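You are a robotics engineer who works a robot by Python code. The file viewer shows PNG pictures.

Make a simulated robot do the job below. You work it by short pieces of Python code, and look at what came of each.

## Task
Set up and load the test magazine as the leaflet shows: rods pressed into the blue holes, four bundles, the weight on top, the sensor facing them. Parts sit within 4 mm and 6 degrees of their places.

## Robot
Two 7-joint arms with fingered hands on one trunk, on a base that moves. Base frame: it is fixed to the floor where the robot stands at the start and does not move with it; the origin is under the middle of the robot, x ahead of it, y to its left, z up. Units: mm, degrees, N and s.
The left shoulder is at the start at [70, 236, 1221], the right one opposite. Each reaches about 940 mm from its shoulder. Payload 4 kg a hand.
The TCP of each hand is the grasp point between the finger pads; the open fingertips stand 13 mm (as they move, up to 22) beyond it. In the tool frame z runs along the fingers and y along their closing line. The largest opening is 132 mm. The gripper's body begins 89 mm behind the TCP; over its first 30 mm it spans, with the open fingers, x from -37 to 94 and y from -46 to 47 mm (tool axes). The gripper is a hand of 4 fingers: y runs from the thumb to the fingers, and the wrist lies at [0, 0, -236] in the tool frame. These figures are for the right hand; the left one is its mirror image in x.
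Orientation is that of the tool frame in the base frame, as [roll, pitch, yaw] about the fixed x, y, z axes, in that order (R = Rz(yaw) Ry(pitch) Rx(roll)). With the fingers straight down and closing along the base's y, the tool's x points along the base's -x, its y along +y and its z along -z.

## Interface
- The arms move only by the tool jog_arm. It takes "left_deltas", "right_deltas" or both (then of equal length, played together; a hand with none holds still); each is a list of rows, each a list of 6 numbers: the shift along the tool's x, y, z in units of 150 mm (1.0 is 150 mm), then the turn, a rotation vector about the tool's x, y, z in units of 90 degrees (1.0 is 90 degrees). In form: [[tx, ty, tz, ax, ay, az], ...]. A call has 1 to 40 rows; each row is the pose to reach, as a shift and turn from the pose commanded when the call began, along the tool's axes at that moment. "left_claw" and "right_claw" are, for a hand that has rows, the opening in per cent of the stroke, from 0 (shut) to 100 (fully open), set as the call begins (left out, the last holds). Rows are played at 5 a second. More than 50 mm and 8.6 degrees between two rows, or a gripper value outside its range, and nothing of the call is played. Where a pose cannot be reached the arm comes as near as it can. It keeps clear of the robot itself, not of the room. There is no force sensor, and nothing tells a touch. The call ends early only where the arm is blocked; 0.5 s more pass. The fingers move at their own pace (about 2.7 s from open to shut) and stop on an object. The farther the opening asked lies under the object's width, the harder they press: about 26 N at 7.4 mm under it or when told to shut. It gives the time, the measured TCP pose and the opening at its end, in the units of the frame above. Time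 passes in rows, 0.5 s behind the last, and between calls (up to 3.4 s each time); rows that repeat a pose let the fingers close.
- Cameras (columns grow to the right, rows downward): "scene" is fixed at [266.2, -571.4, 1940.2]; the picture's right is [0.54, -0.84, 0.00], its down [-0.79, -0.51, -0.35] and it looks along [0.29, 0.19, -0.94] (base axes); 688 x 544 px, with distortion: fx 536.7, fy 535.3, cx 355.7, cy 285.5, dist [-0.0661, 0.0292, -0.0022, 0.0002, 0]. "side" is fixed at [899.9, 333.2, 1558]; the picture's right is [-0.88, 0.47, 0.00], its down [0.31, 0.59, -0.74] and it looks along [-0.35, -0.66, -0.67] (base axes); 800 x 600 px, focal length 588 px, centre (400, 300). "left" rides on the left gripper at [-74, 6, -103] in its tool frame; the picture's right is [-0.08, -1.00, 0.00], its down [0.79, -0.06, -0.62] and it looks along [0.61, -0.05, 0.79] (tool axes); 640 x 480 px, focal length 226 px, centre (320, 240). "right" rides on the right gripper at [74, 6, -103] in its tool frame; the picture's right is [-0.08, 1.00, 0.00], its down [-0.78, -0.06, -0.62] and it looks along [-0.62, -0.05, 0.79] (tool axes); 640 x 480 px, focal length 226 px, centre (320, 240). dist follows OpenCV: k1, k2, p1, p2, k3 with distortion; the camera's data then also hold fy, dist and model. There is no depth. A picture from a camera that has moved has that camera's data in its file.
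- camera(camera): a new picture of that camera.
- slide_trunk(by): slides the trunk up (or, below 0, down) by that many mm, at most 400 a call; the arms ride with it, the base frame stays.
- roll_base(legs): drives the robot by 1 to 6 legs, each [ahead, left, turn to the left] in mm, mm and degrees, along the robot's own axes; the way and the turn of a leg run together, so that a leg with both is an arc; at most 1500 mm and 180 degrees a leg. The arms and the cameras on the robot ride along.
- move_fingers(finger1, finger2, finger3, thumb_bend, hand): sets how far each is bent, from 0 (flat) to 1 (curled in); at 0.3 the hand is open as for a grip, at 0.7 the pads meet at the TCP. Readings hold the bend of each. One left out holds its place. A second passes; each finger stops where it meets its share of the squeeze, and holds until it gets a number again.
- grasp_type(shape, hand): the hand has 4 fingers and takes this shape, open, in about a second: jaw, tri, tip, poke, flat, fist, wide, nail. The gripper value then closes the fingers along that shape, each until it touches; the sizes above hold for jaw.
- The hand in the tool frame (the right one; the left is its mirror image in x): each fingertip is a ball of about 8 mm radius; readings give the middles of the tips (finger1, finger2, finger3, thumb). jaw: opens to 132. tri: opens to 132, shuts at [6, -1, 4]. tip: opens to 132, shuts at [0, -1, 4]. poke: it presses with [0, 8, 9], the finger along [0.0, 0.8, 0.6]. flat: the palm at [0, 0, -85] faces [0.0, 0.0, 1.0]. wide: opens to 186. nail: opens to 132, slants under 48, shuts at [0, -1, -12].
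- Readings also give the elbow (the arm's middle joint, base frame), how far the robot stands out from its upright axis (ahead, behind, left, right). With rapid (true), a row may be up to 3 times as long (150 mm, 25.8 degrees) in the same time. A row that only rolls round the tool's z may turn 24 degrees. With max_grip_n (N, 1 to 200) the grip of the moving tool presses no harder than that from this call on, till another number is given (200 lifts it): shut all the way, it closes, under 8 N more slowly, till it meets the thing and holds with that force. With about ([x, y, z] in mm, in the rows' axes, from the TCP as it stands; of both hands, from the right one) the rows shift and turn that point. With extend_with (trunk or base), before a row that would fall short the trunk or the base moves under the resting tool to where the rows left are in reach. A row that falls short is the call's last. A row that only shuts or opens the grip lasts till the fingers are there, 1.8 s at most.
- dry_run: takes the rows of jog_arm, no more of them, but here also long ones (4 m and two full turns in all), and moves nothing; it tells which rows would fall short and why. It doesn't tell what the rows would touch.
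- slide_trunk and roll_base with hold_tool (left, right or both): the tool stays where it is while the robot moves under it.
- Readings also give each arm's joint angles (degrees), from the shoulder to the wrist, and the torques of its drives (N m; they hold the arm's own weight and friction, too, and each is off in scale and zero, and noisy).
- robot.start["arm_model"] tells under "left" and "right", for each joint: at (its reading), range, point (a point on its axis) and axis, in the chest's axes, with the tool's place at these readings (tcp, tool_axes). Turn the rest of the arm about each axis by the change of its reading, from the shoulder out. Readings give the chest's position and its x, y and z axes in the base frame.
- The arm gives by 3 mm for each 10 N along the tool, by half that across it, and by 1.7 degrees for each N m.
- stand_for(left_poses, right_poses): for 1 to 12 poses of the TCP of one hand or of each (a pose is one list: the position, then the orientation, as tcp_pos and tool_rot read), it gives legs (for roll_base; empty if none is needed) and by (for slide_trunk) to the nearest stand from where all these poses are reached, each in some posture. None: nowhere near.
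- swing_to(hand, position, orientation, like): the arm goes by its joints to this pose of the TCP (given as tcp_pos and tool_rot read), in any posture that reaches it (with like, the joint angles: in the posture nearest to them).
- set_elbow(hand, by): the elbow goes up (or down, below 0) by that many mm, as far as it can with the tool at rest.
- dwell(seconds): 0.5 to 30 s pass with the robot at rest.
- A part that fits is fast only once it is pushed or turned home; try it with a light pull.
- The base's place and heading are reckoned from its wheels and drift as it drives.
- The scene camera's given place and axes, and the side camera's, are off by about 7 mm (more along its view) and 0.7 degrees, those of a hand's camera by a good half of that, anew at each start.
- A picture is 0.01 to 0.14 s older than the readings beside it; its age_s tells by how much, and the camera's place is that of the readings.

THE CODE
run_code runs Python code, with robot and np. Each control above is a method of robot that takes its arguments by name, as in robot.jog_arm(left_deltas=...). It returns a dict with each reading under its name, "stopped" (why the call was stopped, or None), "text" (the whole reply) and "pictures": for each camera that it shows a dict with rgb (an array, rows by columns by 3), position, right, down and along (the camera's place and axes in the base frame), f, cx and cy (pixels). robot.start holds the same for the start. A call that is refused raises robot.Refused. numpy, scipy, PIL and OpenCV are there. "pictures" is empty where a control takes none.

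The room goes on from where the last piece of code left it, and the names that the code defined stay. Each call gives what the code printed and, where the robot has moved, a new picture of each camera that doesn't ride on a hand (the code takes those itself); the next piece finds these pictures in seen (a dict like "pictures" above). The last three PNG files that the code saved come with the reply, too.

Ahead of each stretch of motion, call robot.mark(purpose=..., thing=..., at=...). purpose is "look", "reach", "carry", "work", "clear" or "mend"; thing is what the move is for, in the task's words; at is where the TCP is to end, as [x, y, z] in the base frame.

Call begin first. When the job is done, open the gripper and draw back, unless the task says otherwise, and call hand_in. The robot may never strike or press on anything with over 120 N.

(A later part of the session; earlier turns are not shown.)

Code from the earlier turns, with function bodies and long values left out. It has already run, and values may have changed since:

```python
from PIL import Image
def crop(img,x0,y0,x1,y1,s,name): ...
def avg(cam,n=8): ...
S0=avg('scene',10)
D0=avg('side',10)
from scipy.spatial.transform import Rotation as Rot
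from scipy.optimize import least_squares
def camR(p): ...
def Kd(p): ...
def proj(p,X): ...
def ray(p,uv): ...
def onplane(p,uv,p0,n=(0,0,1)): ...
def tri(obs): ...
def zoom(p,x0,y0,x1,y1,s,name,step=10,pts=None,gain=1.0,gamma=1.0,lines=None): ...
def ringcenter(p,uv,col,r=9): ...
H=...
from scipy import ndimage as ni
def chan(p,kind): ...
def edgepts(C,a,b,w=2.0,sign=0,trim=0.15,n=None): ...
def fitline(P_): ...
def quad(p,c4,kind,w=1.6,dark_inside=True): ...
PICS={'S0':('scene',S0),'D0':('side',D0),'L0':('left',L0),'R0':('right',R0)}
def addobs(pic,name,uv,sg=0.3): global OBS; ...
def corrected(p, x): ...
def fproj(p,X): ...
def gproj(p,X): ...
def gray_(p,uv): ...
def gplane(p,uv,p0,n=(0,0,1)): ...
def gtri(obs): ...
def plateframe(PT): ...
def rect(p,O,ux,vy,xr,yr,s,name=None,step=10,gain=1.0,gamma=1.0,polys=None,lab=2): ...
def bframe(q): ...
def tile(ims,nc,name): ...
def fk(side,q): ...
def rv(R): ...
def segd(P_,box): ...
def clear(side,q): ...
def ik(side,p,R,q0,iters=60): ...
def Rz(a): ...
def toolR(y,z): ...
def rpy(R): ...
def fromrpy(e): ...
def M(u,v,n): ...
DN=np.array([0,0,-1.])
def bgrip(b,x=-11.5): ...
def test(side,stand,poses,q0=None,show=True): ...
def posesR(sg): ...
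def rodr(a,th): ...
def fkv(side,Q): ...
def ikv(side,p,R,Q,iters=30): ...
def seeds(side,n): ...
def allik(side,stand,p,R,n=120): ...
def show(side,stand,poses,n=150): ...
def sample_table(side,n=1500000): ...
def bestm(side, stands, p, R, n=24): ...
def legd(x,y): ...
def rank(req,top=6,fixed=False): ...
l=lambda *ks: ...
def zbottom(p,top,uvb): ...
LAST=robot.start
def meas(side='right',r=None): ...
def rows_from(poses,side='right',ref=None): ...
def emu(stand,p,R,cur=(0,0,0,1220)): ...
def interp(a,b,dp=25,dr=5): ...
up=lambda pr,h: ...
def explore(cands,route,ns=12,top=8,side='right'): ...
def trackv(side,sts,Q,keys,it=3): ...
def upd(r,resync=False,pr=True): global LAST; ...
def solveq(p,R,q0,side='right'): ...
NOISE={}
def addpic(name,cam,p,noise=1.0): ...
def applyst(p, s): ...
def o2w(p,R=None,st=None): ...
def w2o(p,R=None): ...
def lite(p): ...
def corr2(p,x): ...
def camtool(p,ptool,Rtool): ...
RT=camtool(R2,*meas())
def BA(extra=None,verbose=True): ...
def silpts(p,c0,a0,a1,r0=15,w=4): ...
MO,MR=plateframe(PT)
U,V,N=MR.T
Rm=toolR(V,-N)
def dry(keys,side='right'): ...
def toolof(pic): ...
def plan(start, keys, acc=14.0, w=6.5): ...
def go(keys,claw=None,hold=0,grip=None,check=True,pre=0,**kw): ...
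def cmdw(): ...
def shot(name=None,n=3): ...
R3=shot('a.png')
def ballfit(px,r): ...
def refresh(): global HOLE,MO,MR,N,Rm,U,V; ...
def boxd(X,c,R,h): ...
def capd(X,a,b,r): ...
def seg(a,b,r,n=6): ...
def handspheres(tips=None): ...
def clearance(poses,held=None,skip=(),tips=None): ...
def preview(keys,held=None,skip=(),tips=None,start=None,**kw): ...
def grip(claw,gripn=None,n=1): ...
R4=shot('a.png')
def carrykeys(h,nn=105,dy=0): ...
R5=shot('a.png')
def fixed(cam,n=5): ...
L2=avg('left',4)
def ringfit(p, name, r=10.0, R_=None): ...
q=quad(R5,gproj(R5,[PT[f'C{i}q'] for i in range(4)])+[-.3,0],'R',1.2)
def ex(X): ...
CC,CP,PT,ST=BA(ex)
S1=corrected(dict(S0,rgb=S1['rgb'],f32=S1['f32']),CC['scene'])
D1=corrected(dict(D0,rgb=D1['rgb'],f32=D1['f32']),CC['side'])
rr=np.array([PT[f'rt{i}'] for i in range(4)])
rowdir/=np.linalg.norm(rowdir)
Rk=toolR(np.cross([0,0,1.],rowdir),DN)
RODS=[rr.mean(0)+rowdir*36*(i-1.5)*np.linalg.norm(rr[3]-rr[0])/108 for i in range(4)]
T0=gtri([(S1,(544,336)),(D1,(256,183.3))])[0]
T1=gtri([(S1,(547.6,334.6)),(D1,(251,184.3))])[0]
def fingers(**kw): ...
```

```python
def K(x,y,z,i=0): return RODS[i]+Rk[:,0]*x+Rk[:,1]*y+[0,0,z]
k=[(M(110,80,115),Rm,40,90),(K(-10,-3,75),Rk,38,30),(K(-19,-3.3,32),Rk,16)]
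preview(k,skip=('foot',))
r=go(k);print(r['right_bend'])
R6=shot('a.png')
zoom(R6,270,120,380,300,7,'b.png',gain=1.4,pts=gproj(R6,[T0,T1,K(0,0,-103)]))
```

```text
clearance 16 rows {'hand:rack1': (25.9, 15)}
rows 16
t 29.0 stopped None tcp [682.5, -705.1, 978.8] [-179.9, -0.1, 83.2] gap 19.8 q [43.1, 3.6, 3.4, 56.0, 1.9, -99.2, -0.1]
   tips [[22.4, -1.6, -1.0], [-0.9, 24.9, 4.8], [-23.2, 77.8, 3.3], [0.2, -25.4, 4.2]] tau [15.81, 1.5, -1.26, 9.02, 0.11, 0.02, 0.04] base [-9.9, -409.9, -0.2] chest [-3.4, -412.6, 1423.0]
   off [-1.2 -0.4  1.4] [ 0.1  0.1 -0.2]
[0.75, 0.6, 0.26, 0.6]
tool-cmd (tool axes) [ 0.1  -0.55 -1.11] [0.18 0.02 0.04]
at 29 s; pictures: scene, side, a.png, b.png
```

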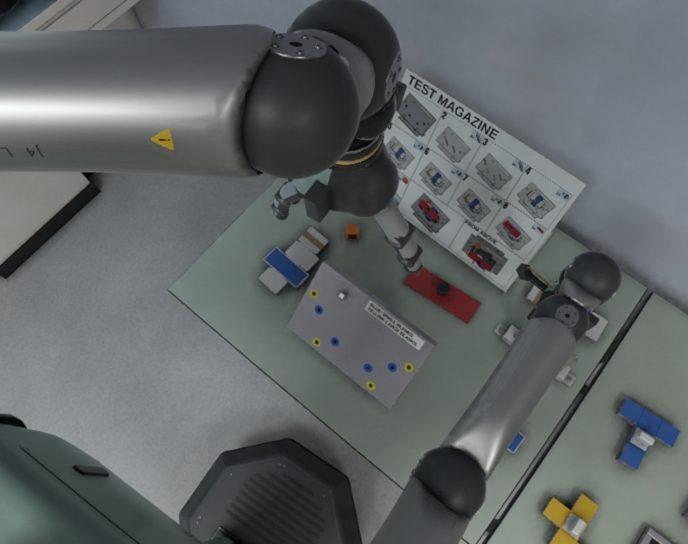

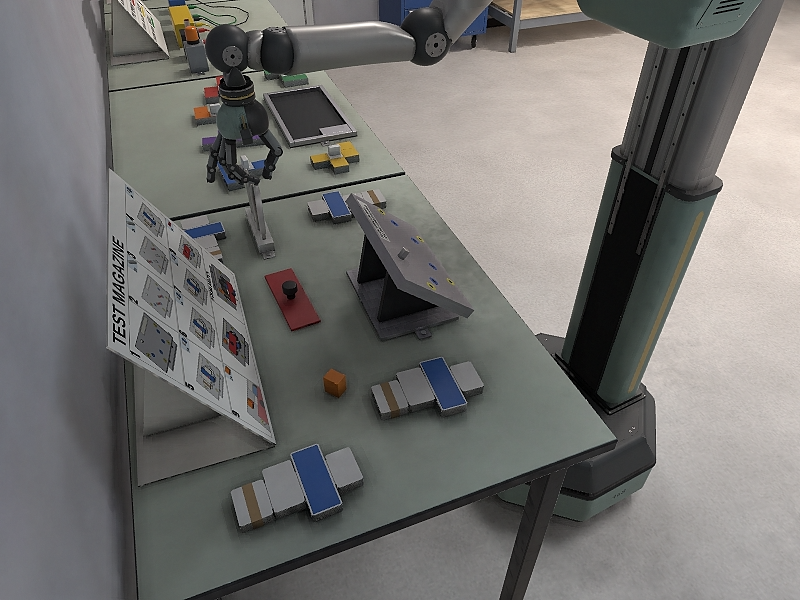

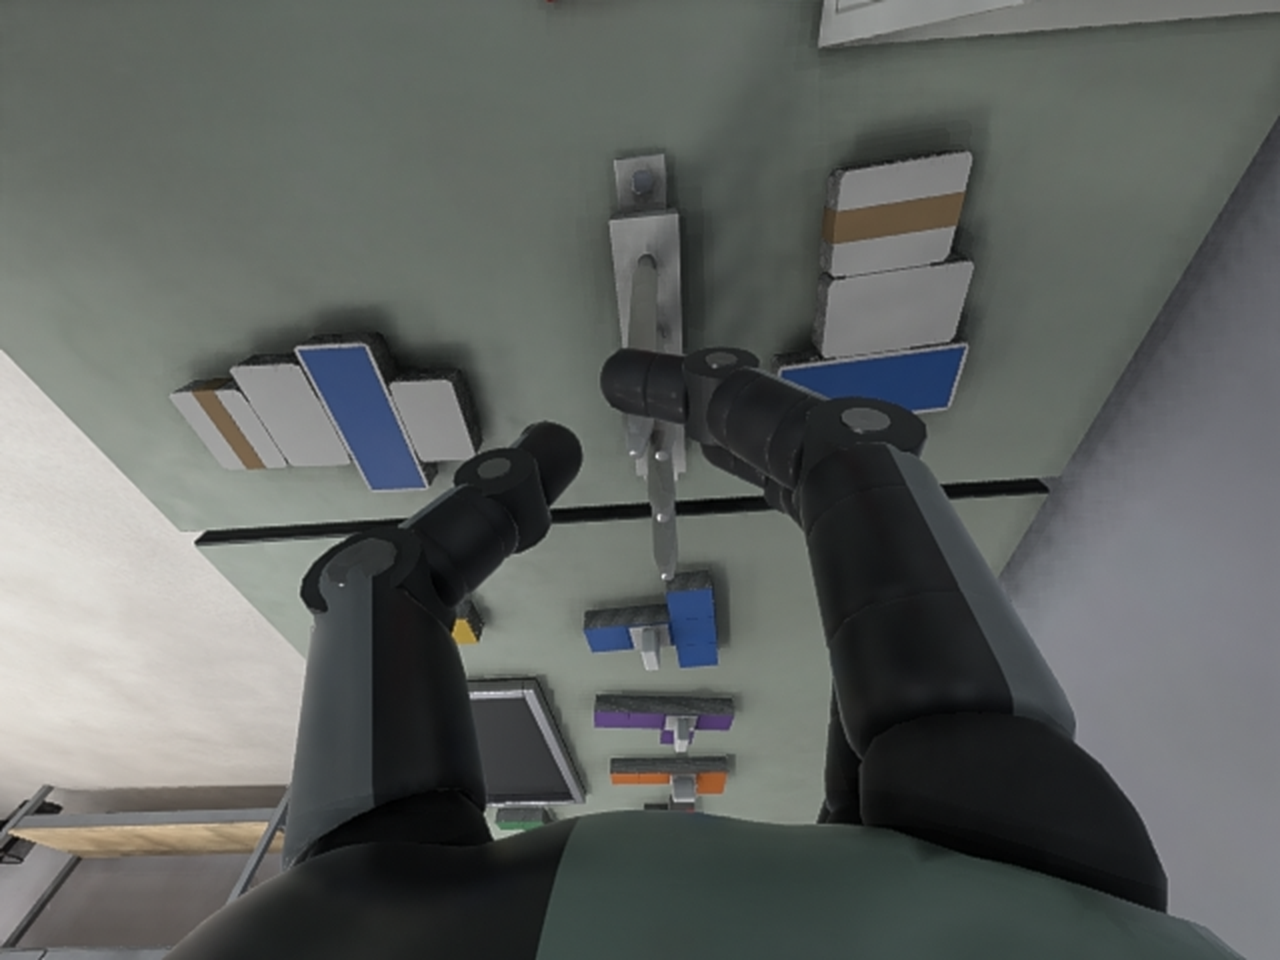

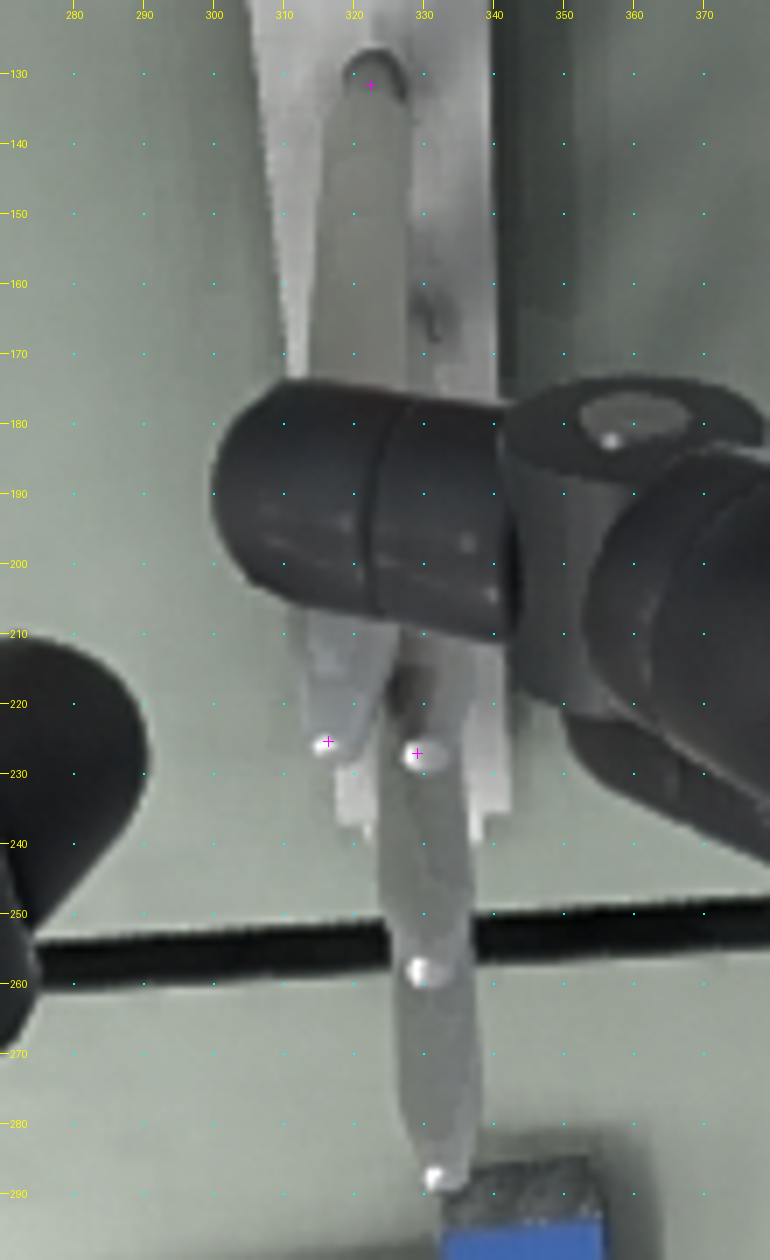

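```python
r=go([(K(-22.5,-2.4,15),Rk,12,8),(K(-22.5,-2.4,-50.4),Rk,12)])
R7=shot('a.png')
zoom(R7,260,130,390,330,6,'b.png',gain=1.4,pts=gproj(R7,[T0,T1,K(0,0,-103)]))
```

```text
rows 8
t 31.1 stopped None tcp [685.3, -709.5, 895.1] [-179.9, -0.1, 83.2] gap 19.8 q [44.9, 3.8, 4.1, 39.7, 1.4, -84.7, -0.3]
   tips [[22.4, -1.6, -1.0], [-0.9, 24.9, 4.8], [-23.2, 77.8, 3.3], [0.2, -25.4, 4.2]] tau [15.56, 2.31, -1.31, 8.73, 0.09, -0.04, -0.05] base [-9.9, -409.9, -0.2] chest [-3.5, -412.7, 1423.0]
   off [ 1.1 -1.2  0.1] [ 0.1  0.1 -0.2]
tool-cmd (tool axes) [-0.6  0.9 -1. ] [0.22 0.04 0.11]
at 31 s; pictures: scene, side, a.png, b.png
```

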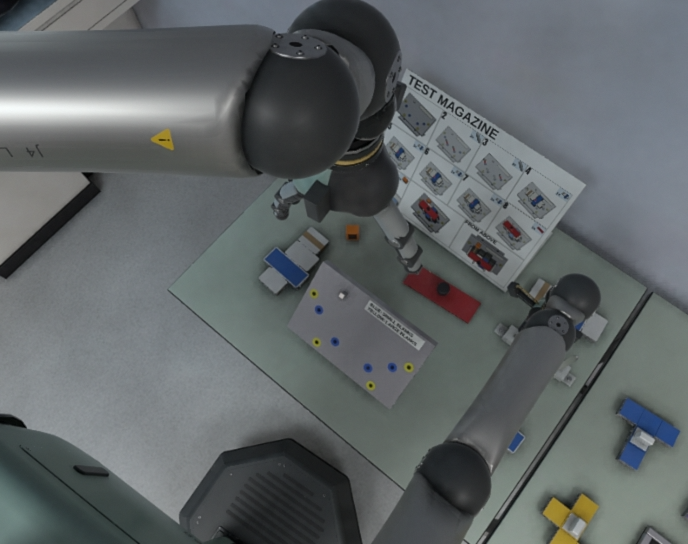

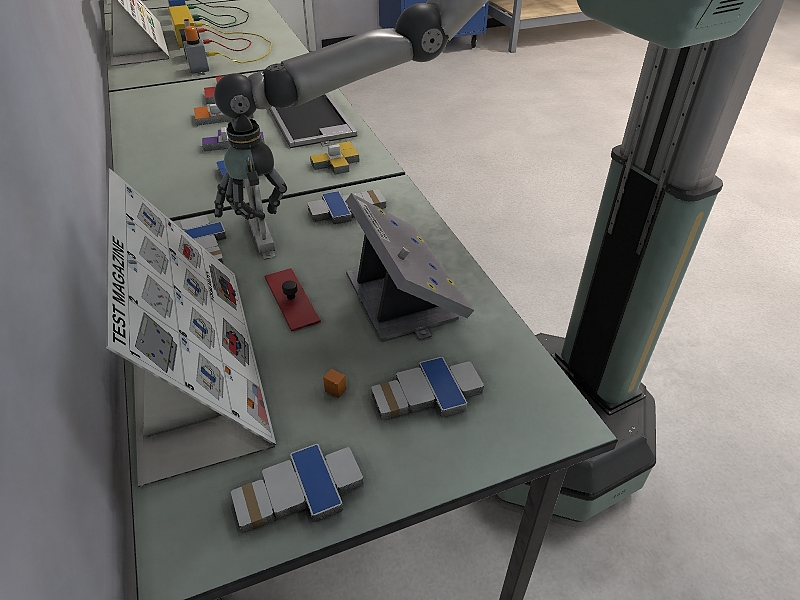

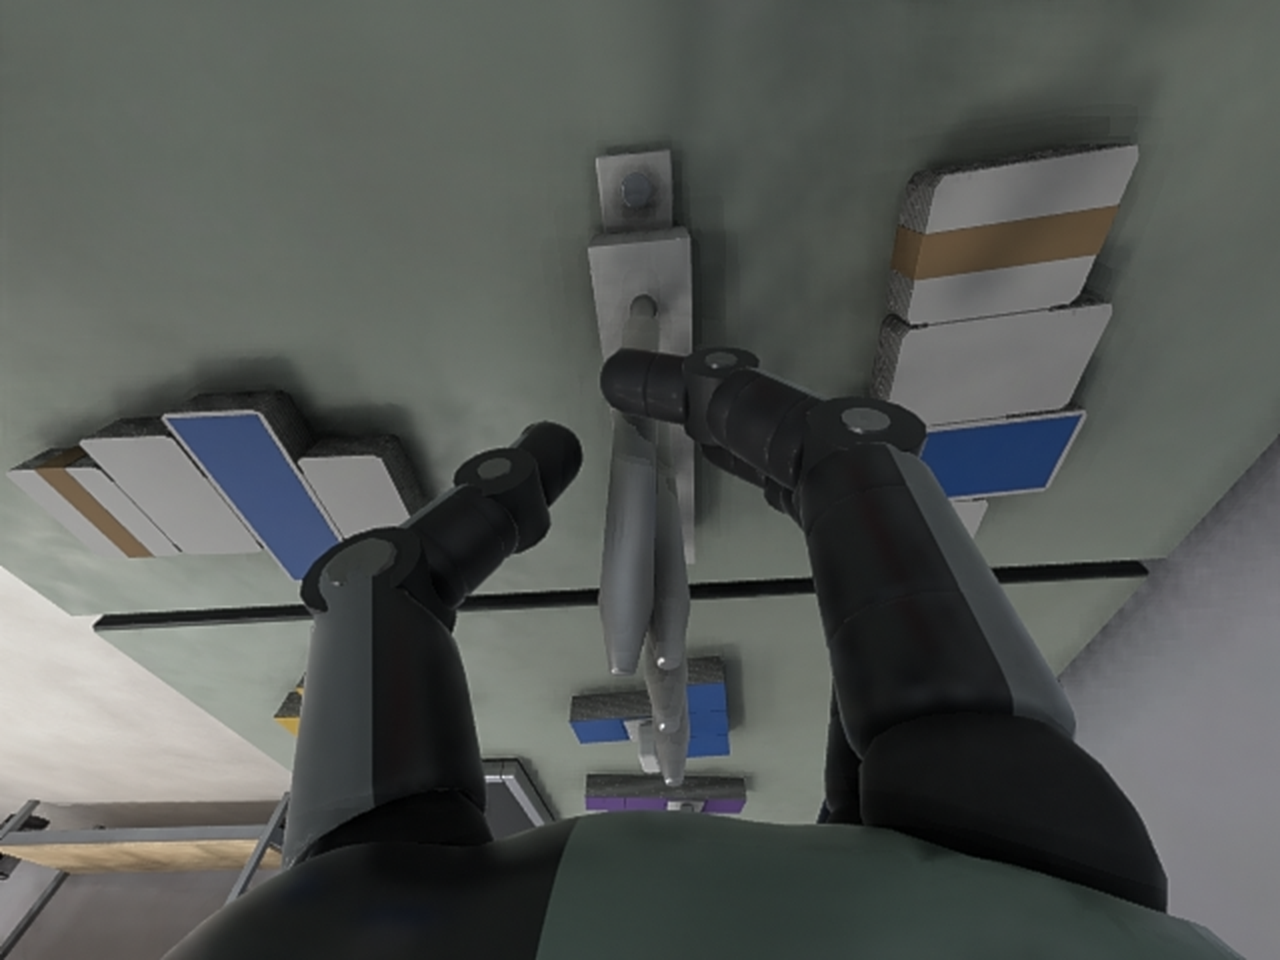

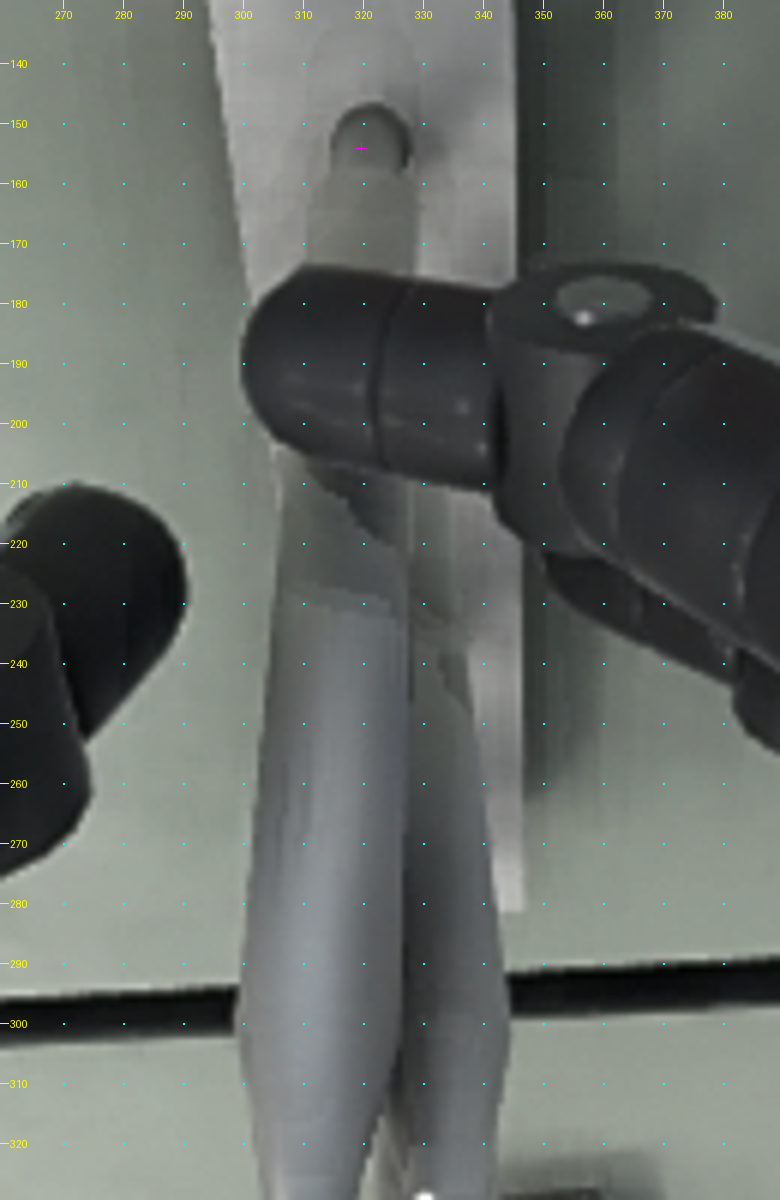

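```python
r=fingers(finger2=0.705,thumb_bend=0.705)
R8=shot('a.png')
zoom(R8,260,130,390,350,6,'b.png',gain=1.4)
```

```text
t 32.4 stopped None tcp [684.3, -709.4, 896.2] [-179.9, -0.1, 83.2] gap 9.4 q [44.9, 3.8, 4.0, 39.5, 1.5, -84.5, -0.3]
   tips [[22.4, -1.6, -1.0], [-0.3, 4.6, 4.5], [-23.2, 77.8, 3.3], [-0.6, -7.7, 2.4]] tau [15.97, 2.07, -1.29, 9.1, 0.07, -0.03, 0.05] base [-9.9, -409.9, -0.2] chest [-3.4, -412.7, 1422.9]
   bend [0.75, 0.71, 0.26, 0.7]
tool-cmd (tool axes) [-1.16  0.21  0.4 ] [0.31 0.05 0.1 ]
at 32 s; pictures: scene, side, a.png, b.png
```

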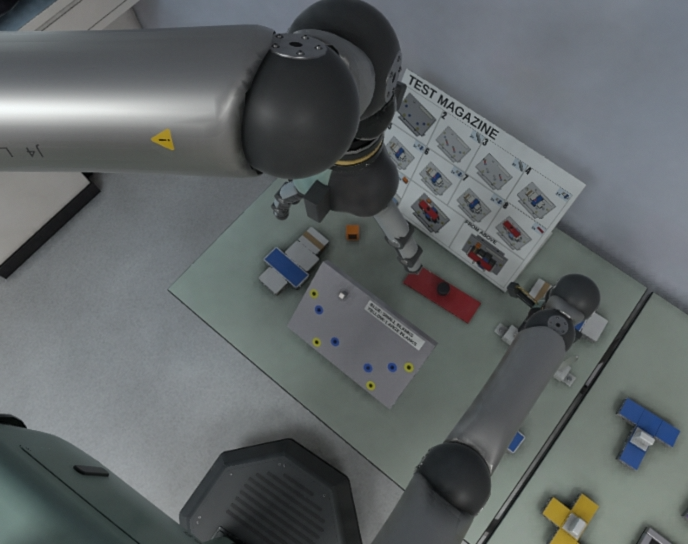

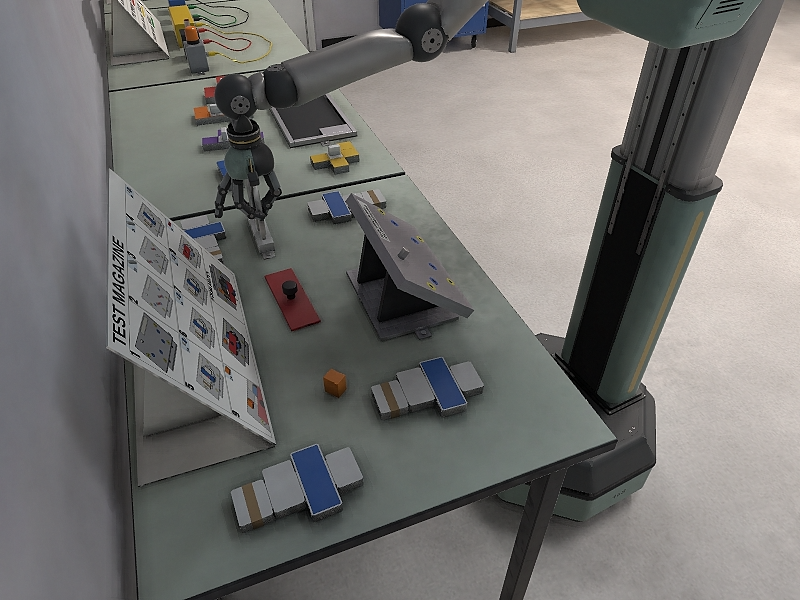

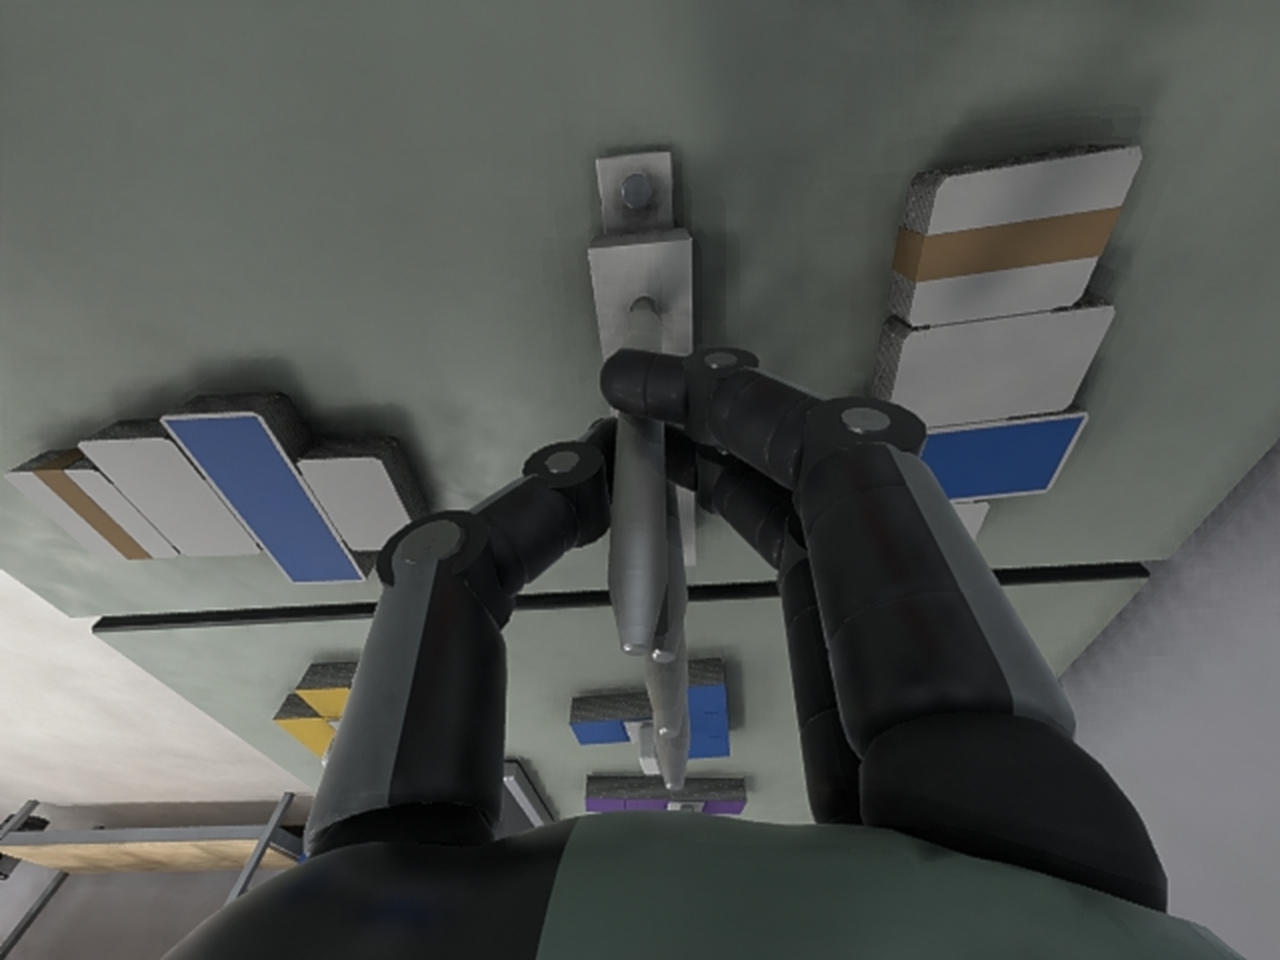

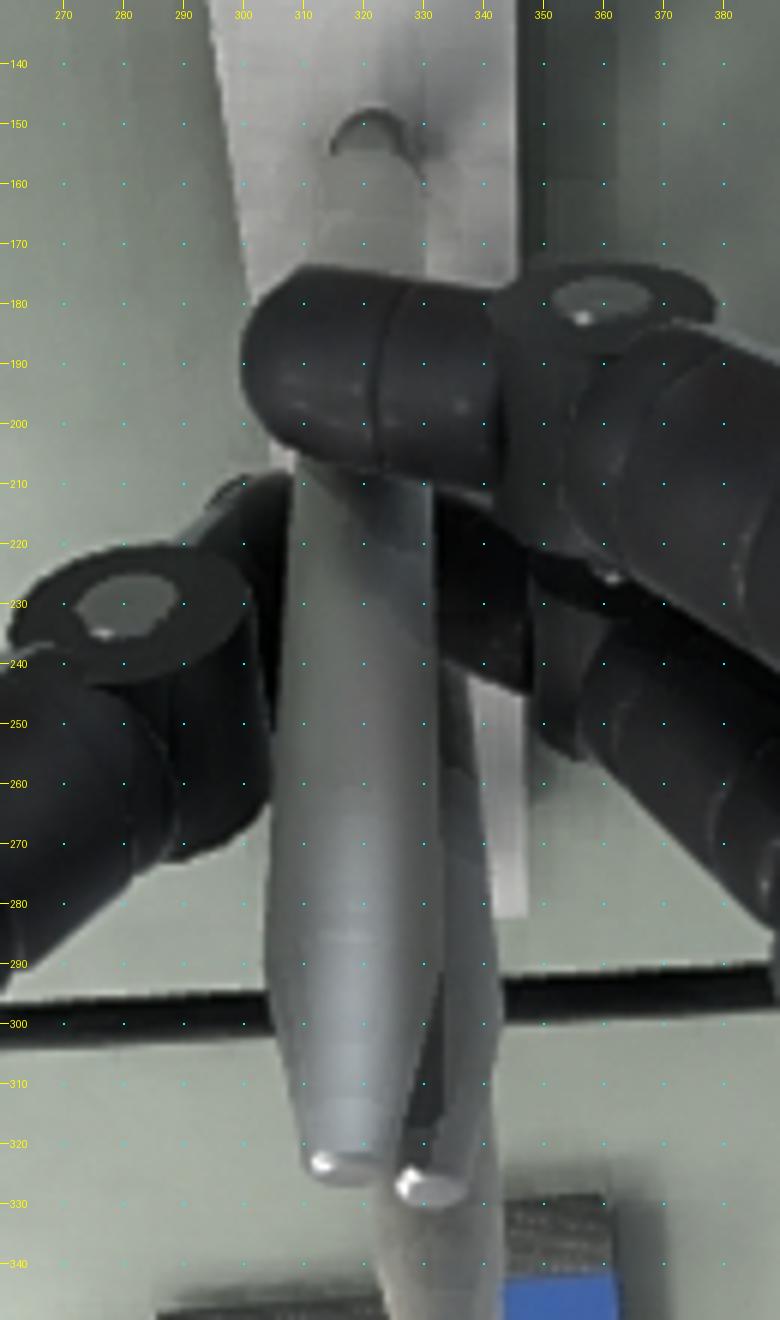

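```python
robot.mark(purpose='carry',thing='first rod to the lower left blue hole',at=w2o(M(*HOLE['B2'],52)).tolist())
p0,_=cmdw()
r=go([(p0+[0,0,9]-Rk[:,0]*1,Rk,5,3),(p0+[0,0,28]+Rk[:,0]*4,Rk,8)])
R9=shot('a.png');D2=fixed('side')
zoom(R9,260,130,390,350,6,'b.png',gain=1.4)
zoom(D2,210,140,310,265,9,'c.png',gain=1.4)
```

```text
rows 5
t 33.9 stopped None tcp [683.9, -704.5, 924.4] [-179.9, -0.1, 83.2] gap 10.1 q [43.8, 3.4, 3.6, 46.0, 1.8, -89.9, 0.0]
   tips [[22.4, -1.6, -1.0], [0.4, 8.6, 4.7], [-23.2, 77.8, 3.3], [0.0, -10.5, 4.6]] tau [16.41, 1.78, -0.66, 9.91, 0.12, 0.02, -0.02] base [-9.9, -409.9, -0.2] chest [-3.5, -412.6, 1422.9]
   off [-0.7 -0.2  1.4] [ 0.1  0.1 -0.2]
tool-cmd (tool axes) [0.44 0.79 0.17] [0.19 0.01 0.01]
at 34 s; pictures: scene, side, a.png, b.png, c.png
```

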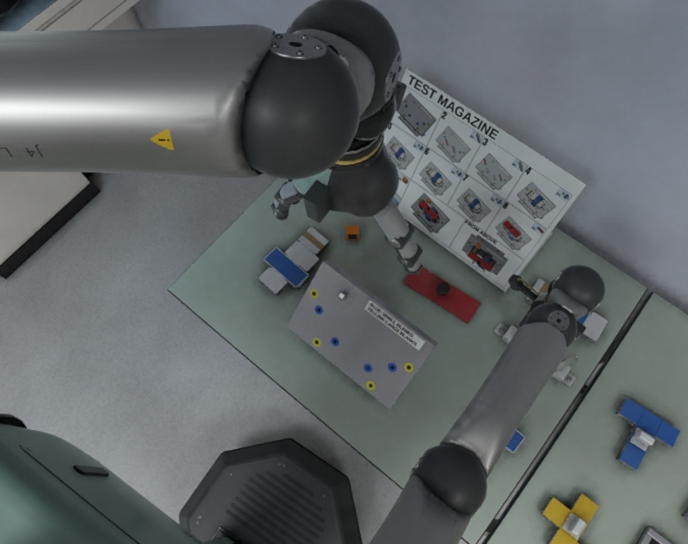

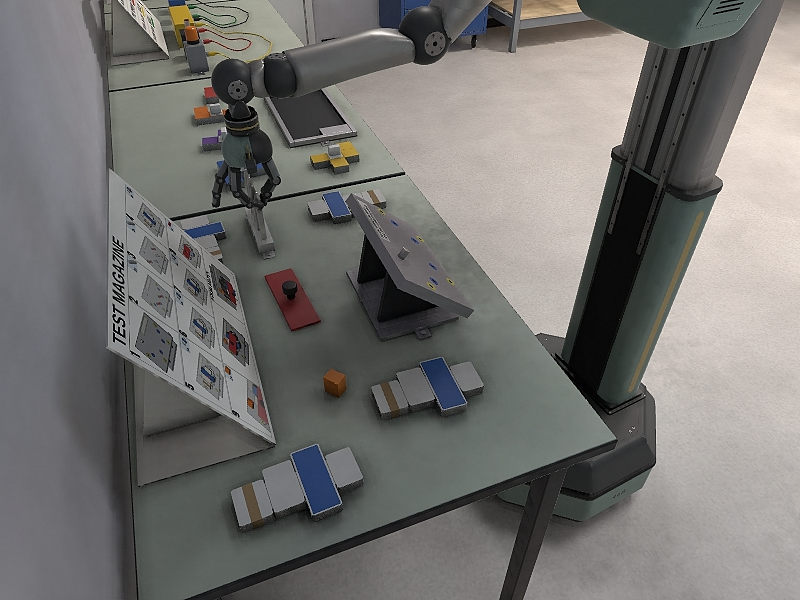

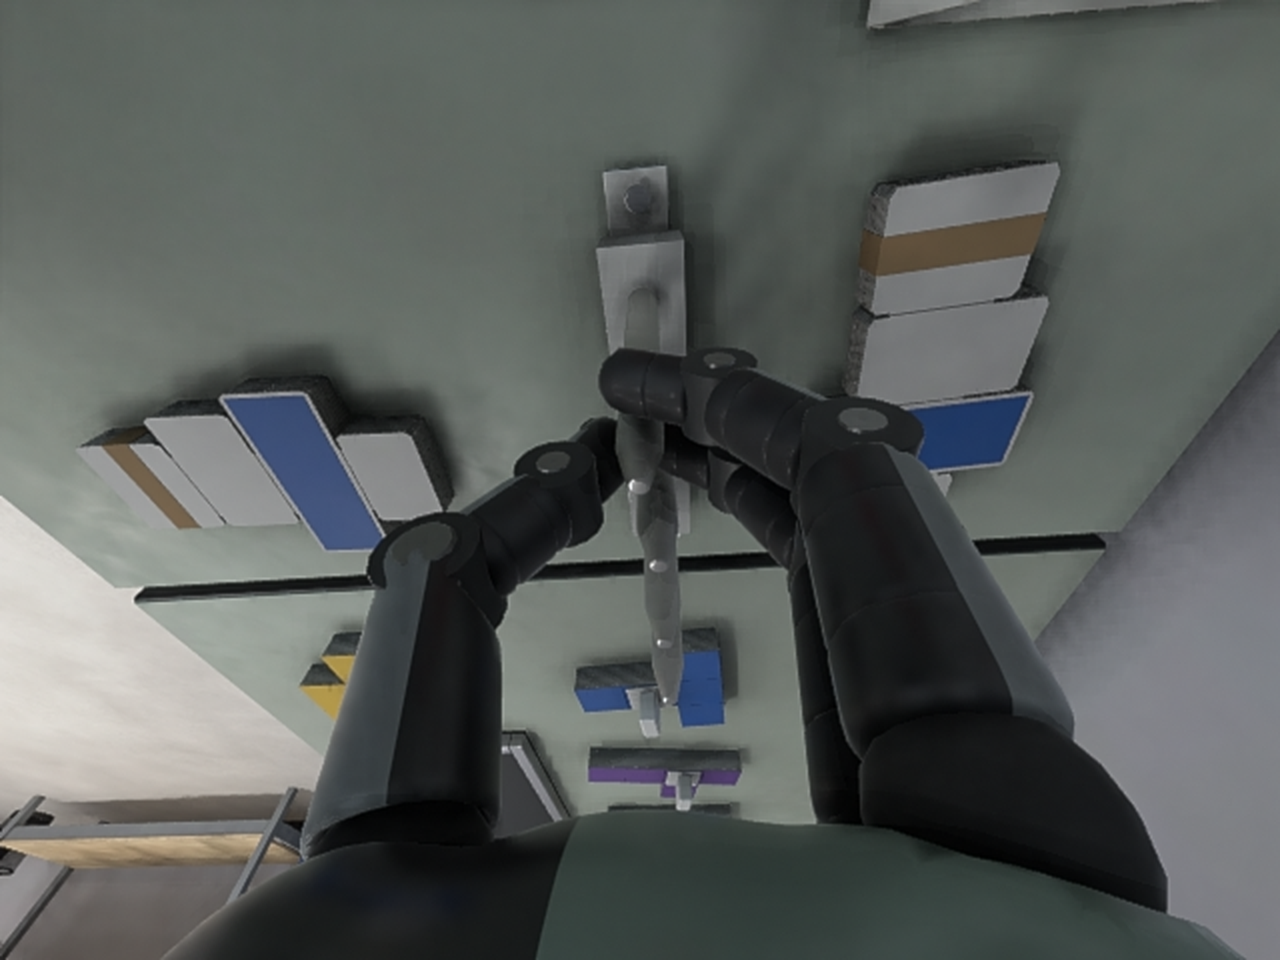

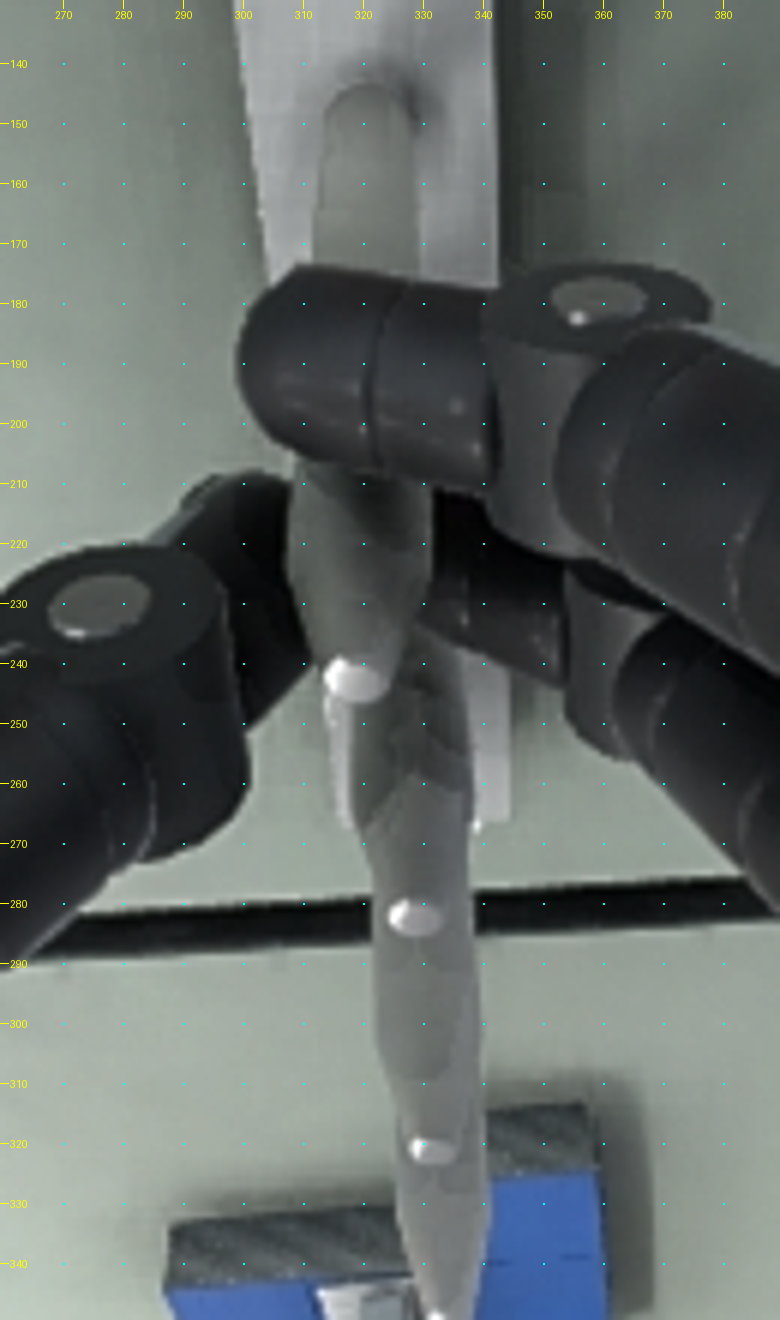

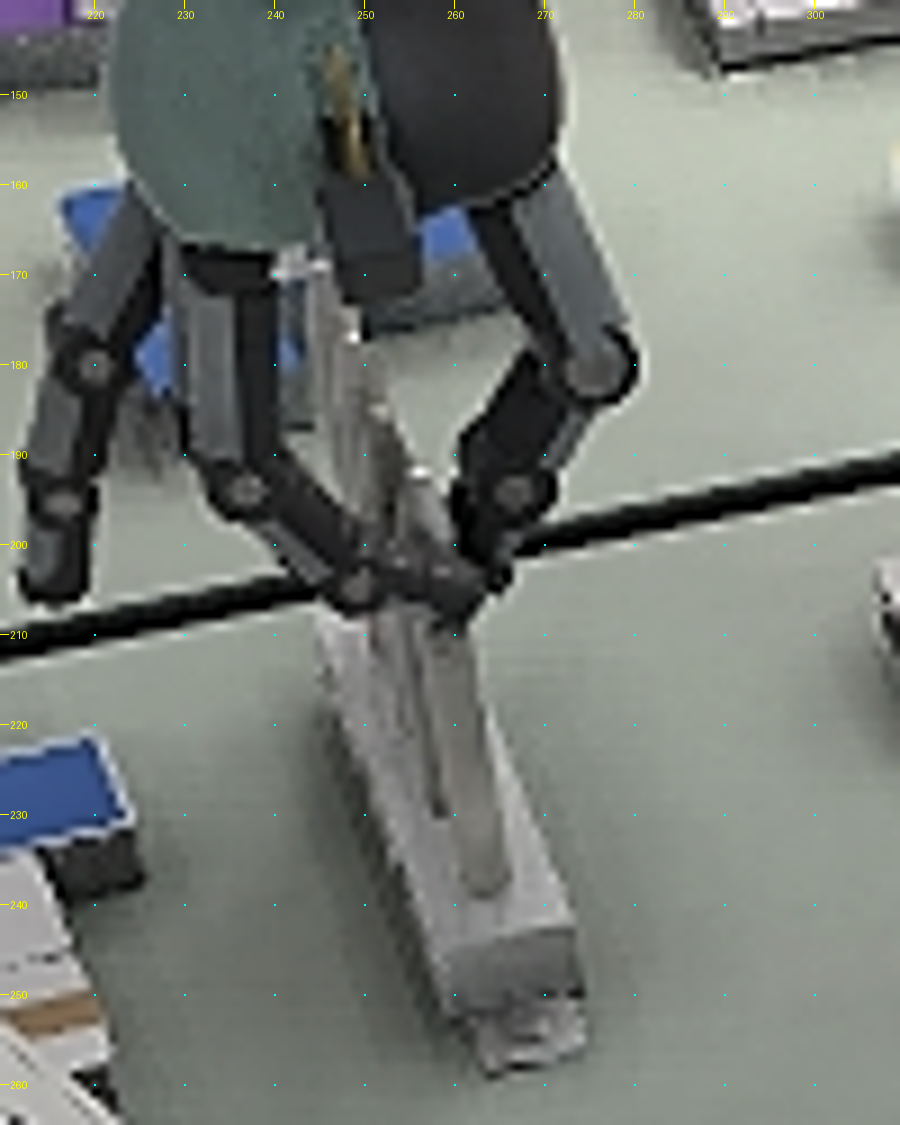

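```python
print(LAST['right_bend'])
def pnp(q,obs,sp=0.7,sr=0.002):
    # refine a hand picture's pose on known points; obs: (point, pixel, sigma)
    X=np.array([o[0] for o in obs]);uv=np.array([o[1] for o in obs],float);sg=np.array([o[2] for o in obs])[:,None];l=lite(q)
    s=least_squares(lambda x:np.r_[((fproj(corr2(l,x*[1,1,1,.001,.001,.001]),X)-uv)/sg).ravel(),x[:3]/sp,x[3:]*.001/sr],np.zeros(6),loss='soft_l1')
    x=s.x*[1,1,1,.001,.001,.001];q2=corrected(q,x);print('pnp',x*[1,1,1,57.3,57.3,57.3],'rms',np.sqrt(((fproj(q2,X)-uv)**2).mean()).round(2))
    ct=corr2(RT,CC['right']);Rt=camR(q2).T@np.array([ct['right'],ct['down'],ct['along']]);q2['tool']=(q2['position']-Rt@ct['position'],Rt)
    return q2
def quadobs(q,b,w=2.0):
    X=[PT[f'{b}{i}q'] for i in range(4)];c=quad(q,gproj(q,X),'R',w);return [(X[i],c[i],.3) for i in range(4)]
R9b=pnp(R9,[(PT['C1q'],(112.6,199.2),.7),(PT['D1q'],(514,198),.7),(PT['rk0'],(298.5,123.3),.7),(PT['rk1'],(341.6,120),.7),(PT['LBR'],(433.6,14),.7)])
p,R=R9b['tool']
tp,e=gtri([(R9b,(319.2,242.6)),(D2,(256.2,192))]);print(tp,e,(tp-p)@R,(tp-RODS[0])@Rk)
tp2=gplane(R9b,(319.2,242.6),RODS[0][2])[0];print((tp2-p)@R,(tp2-RODS[0])@Rk)
b=gplane(R9b,(321,151),842.2)[0];print('base',(b-p)@R,(b-RODS[0])@Rk)
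print('rod1 tip',(gplane(R9b,(328.6,282.3),RODS[0][2])[0]-RODS[1])@Rk)
p,R=R8['tool'];print(R8['tool'][0]-cmdw()[0])
CT=corr2(RT,CC['right']);print(CT['position'])
for uv,z in [((317.5,324),-55)]:
    print('R8 tip',onplane(CT,np.array(uv)+.5,z))
tile([zoom(R8,240,160,380,280,5,None,gain=1.6,gamma=.7),zoom(R9,240,160,380,280,5,None,gain=1.6,gamma=.7)],2,'a.png')
```

```text
[0.75, 0.7, 0.26, 0.7]
pnp [-0.97 -0.15 -0.67  0.02 -0.05 -0.07] rms 0.33
[ 684.09 -686.79  945.19] [array([-0.6, -0. ]), array([-0.2,  0. ])] [  7.57  -0.37 -21.98] [-9.86 -2.92  0.18]
[  7.68  -0.07 -22.16] [-9.75 -2.61  0.  ]
base [17.07  2.29 81.01] [ -0.29  -0.75 103.17]
rod1 tip [-0.76  0.27  0.  ]
[ -0.38  -5.15 -28.4 ]
[  70.94    4.6  -101.48]
R8 tip [[ -4.32  -1.68 -55.  ]]
at 34 s; pictures: a.png
```

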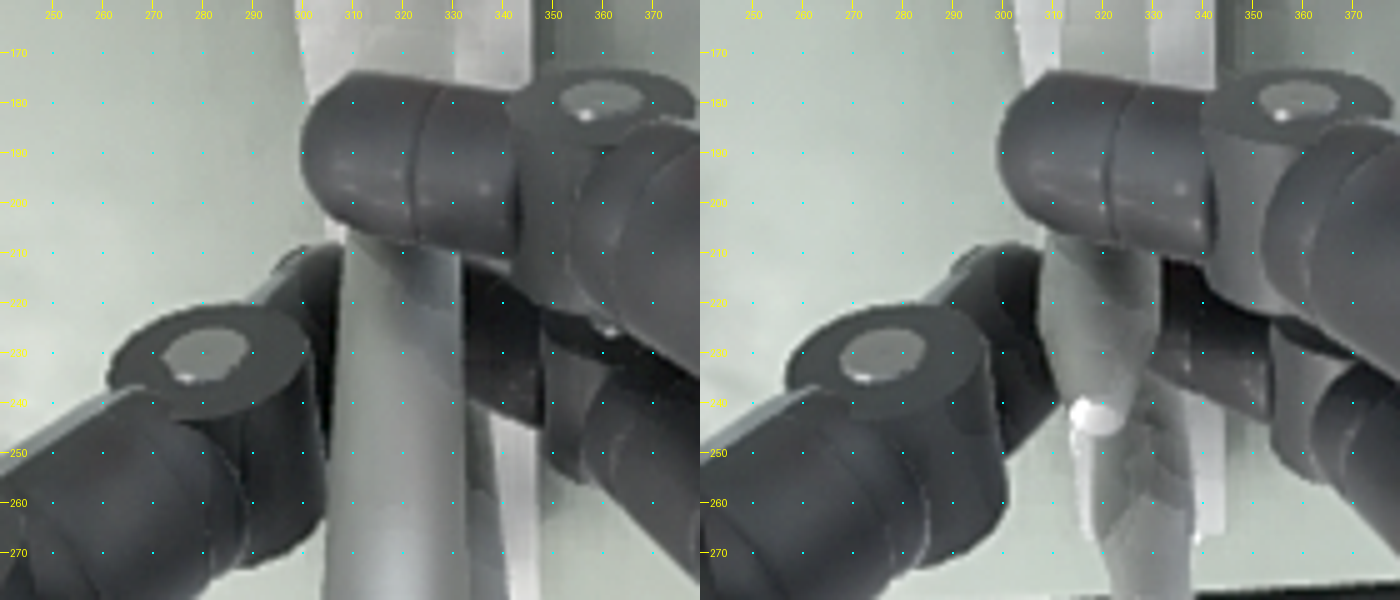

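```python
def Rrod(ax,xdir,al=8.,be=0.):
    # tool orientation that puts the caged rod along ax; al, be: its lean in the tool frame toward x and y
    ax=np.array(ax,float);B=toolR(np.cross(ax,xdir),ax)
    a=np.array([np.tan(np.radians(al)),np.tan(np.radians(be)),1.]);a/=np.linalg.norm(a)
    return B@toolR(np.cross(a,[1,0,0]),a).T
CG=np.array([10.5,-1.2,1.])
def rodpose(pt,ax,xdir,al=8.,be=0.,c=None):
    R=Rrod(ax,xdir,al,be);return np.array(pt)-R@(CG if c is None else c),R
stR=(-3.5,-404,0,1423)
for yaw in (0,-20,20,40,180):
    xd=Rot.from_rotvec(N*np.radians(yaw)).apply(-U);s=''
    for h in('B2','B3','B1','B4'):
        p,R=rodpose(M(*HOLE[h],80),-N,xd);Q,m,c,el=allik('right',stR,p,R,80);k=(Q[:,5]<-50)&(Q[:,2]<-30)&(c>0)
        s+=f' {h} {m[k].max():.0f} q7 {Q[k][m[k].argmax()][6]:.0f}' if k.any() else f' {h} none'
    print(yaw,s)
ks=[rodpose(RODS[0]+[0,0,-57],DN,Rk[:,0]),rodpose(RODS[0]+[0,0,20],DN,Rk[:,0]),rodpose(M(115,75,125),-N,-U)]+[rodpose(M(*HOLE[h],n),-N,-U) for h in('B2','B3','B1','B4') for n in(90,46,90)]+[rodpose(RODS[3]+[0,0,30],DN,Rk[:,0]),rodpose(RODS[3]+[0,0,-57],DN,Rk[:,0])]
dry(ks)
```

```text
0  B2 8 q7 98 B3 11 q7 99 B1 8 q7 92 B4 14 q7 93
-20  B2 9 q7 116 B3 12 q7 117 B1 9 q7 108 B4 15 q7 109
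20  B2 8 q7 82 B3 11 q7 87 B1 8 q7 75 B4 14 q7 80
40  B2 9 q7 65 B3 12 q7 69 B1 9 q7 59 B4 15 q7 62
180  B2 25 q7 -73 B3 21 q7 -29 B1 24 q7 -91 B4 17 q7 -129
every row is in reach
right fingertips at the last pose, as now bent (base frame): [[678.0, -780.0, 889.0], [685.0, -805.0, 886.0], [752.0, -835.0, 890.0], [667.0, -803.0, 887.0]]
at 34 s; pictures: scene, side
```

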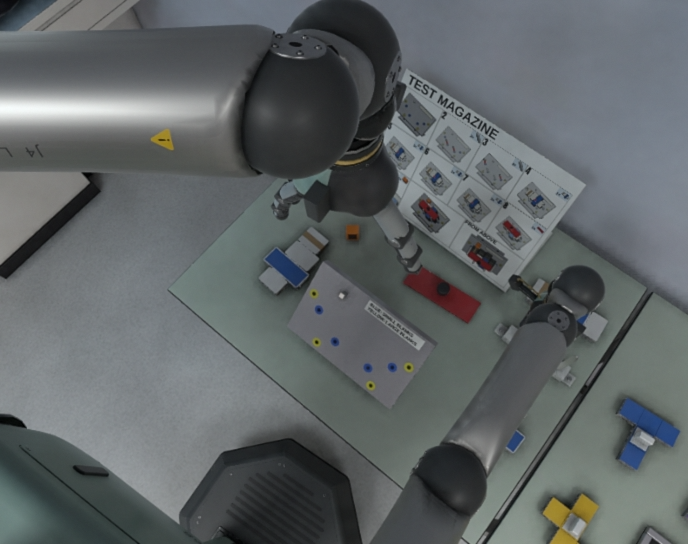

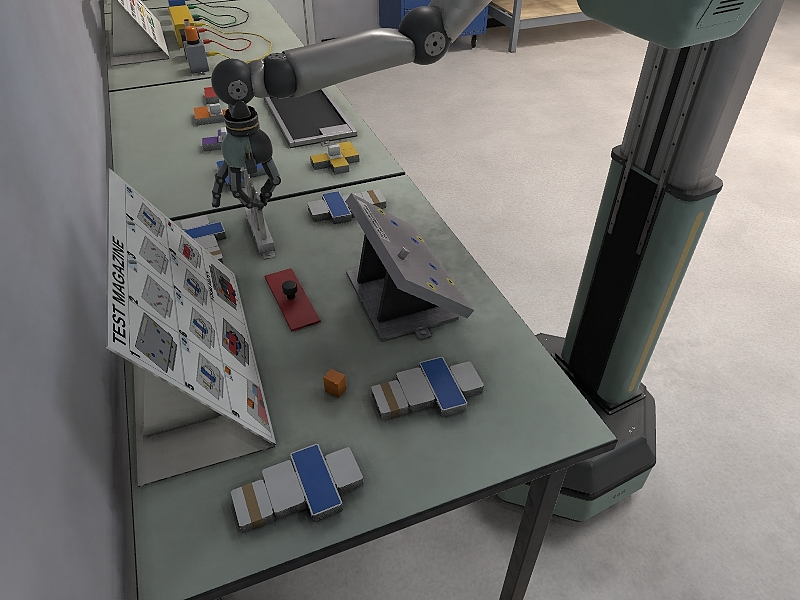

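```python
robot.mark(purpose='mend',thing='first rod, gripped anew at its middle',at=w2o(rodpose(RODS[0]+[0,0,-57],DN,Rk[:,0])[0]).tolist())
off=-Rk[:,1]*0.6
r=go([rodpose(RODS[0]+off+[0,0,-24],DN,Rk[:,0],3)+(6,3),rodpose(RODS[0]+off+[0,0,-57],DN,Rk[:,0])+(9,)])
Ra=shot()
r=fingers(finger2=0.722,thumb_bend=0.725)
Rb=shot('a.png')
tile([zoom(Ra,260,130,390,350,5,None,gain=1.4),zoom(Rb,260,130,390,350,5,None,gain=1.4)],2,'b.png')
```

```text
rows 6
t 35.5 stopped None tcp [687.7, -696.0, 892.4] [-179.8, 7.9, 83.3] gap 10.1 q [47.8, 3.0, -7.0, 33.6, 4.8, -82.3, 4.5]
   tips [[22.6, -1.7, -3.0], [0.3, 6.8, 4.2], [-23.2, 77.8, 3.3], [0.1, -8.6, 2.7]] tau [15.17, 0.6, -0.12, 8.86, 0.22, 0.01, -0.01] base [-9.9, -409.9, -0.2] chest [-3.7, -412.3, 1423.0]
   off [-0.8  0.5  1.6] [ 0.1  0.2 -0.1]
tool-cmd (tool axes) [-0.08 -0.02 -0.48] [0.13 0.03 0.15]
t 36.8 stopped None tcp [689.2, -697.2, 890.6] [-179.8, 7.9, 83.2] gap 10.3 q [47.7, 3.0, -7.0, 33.7, 4.8, -82.3, 4.5]
   tips [[23.2, -0.9, -2.1], [0.3, 6.8, 3.6], [-23.2, 77.8, 3.3], [-0.5, -8.0, 2.5]] tau [16.47, 1.42, -0.87, 8.49, 0.2, 0.05, 0.06] base [-9.9, -409.9, -0.2] chest [-3.4, -412.6, 1422.9]
   bend [0.75, 0.71, 0.26, 0.7]
tool-cmd (tool axes) [-0.84  0.67  0.37] [0.19 0.05 0.15]
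at 37 s; pictures: scene, side, a.png, b.png
```

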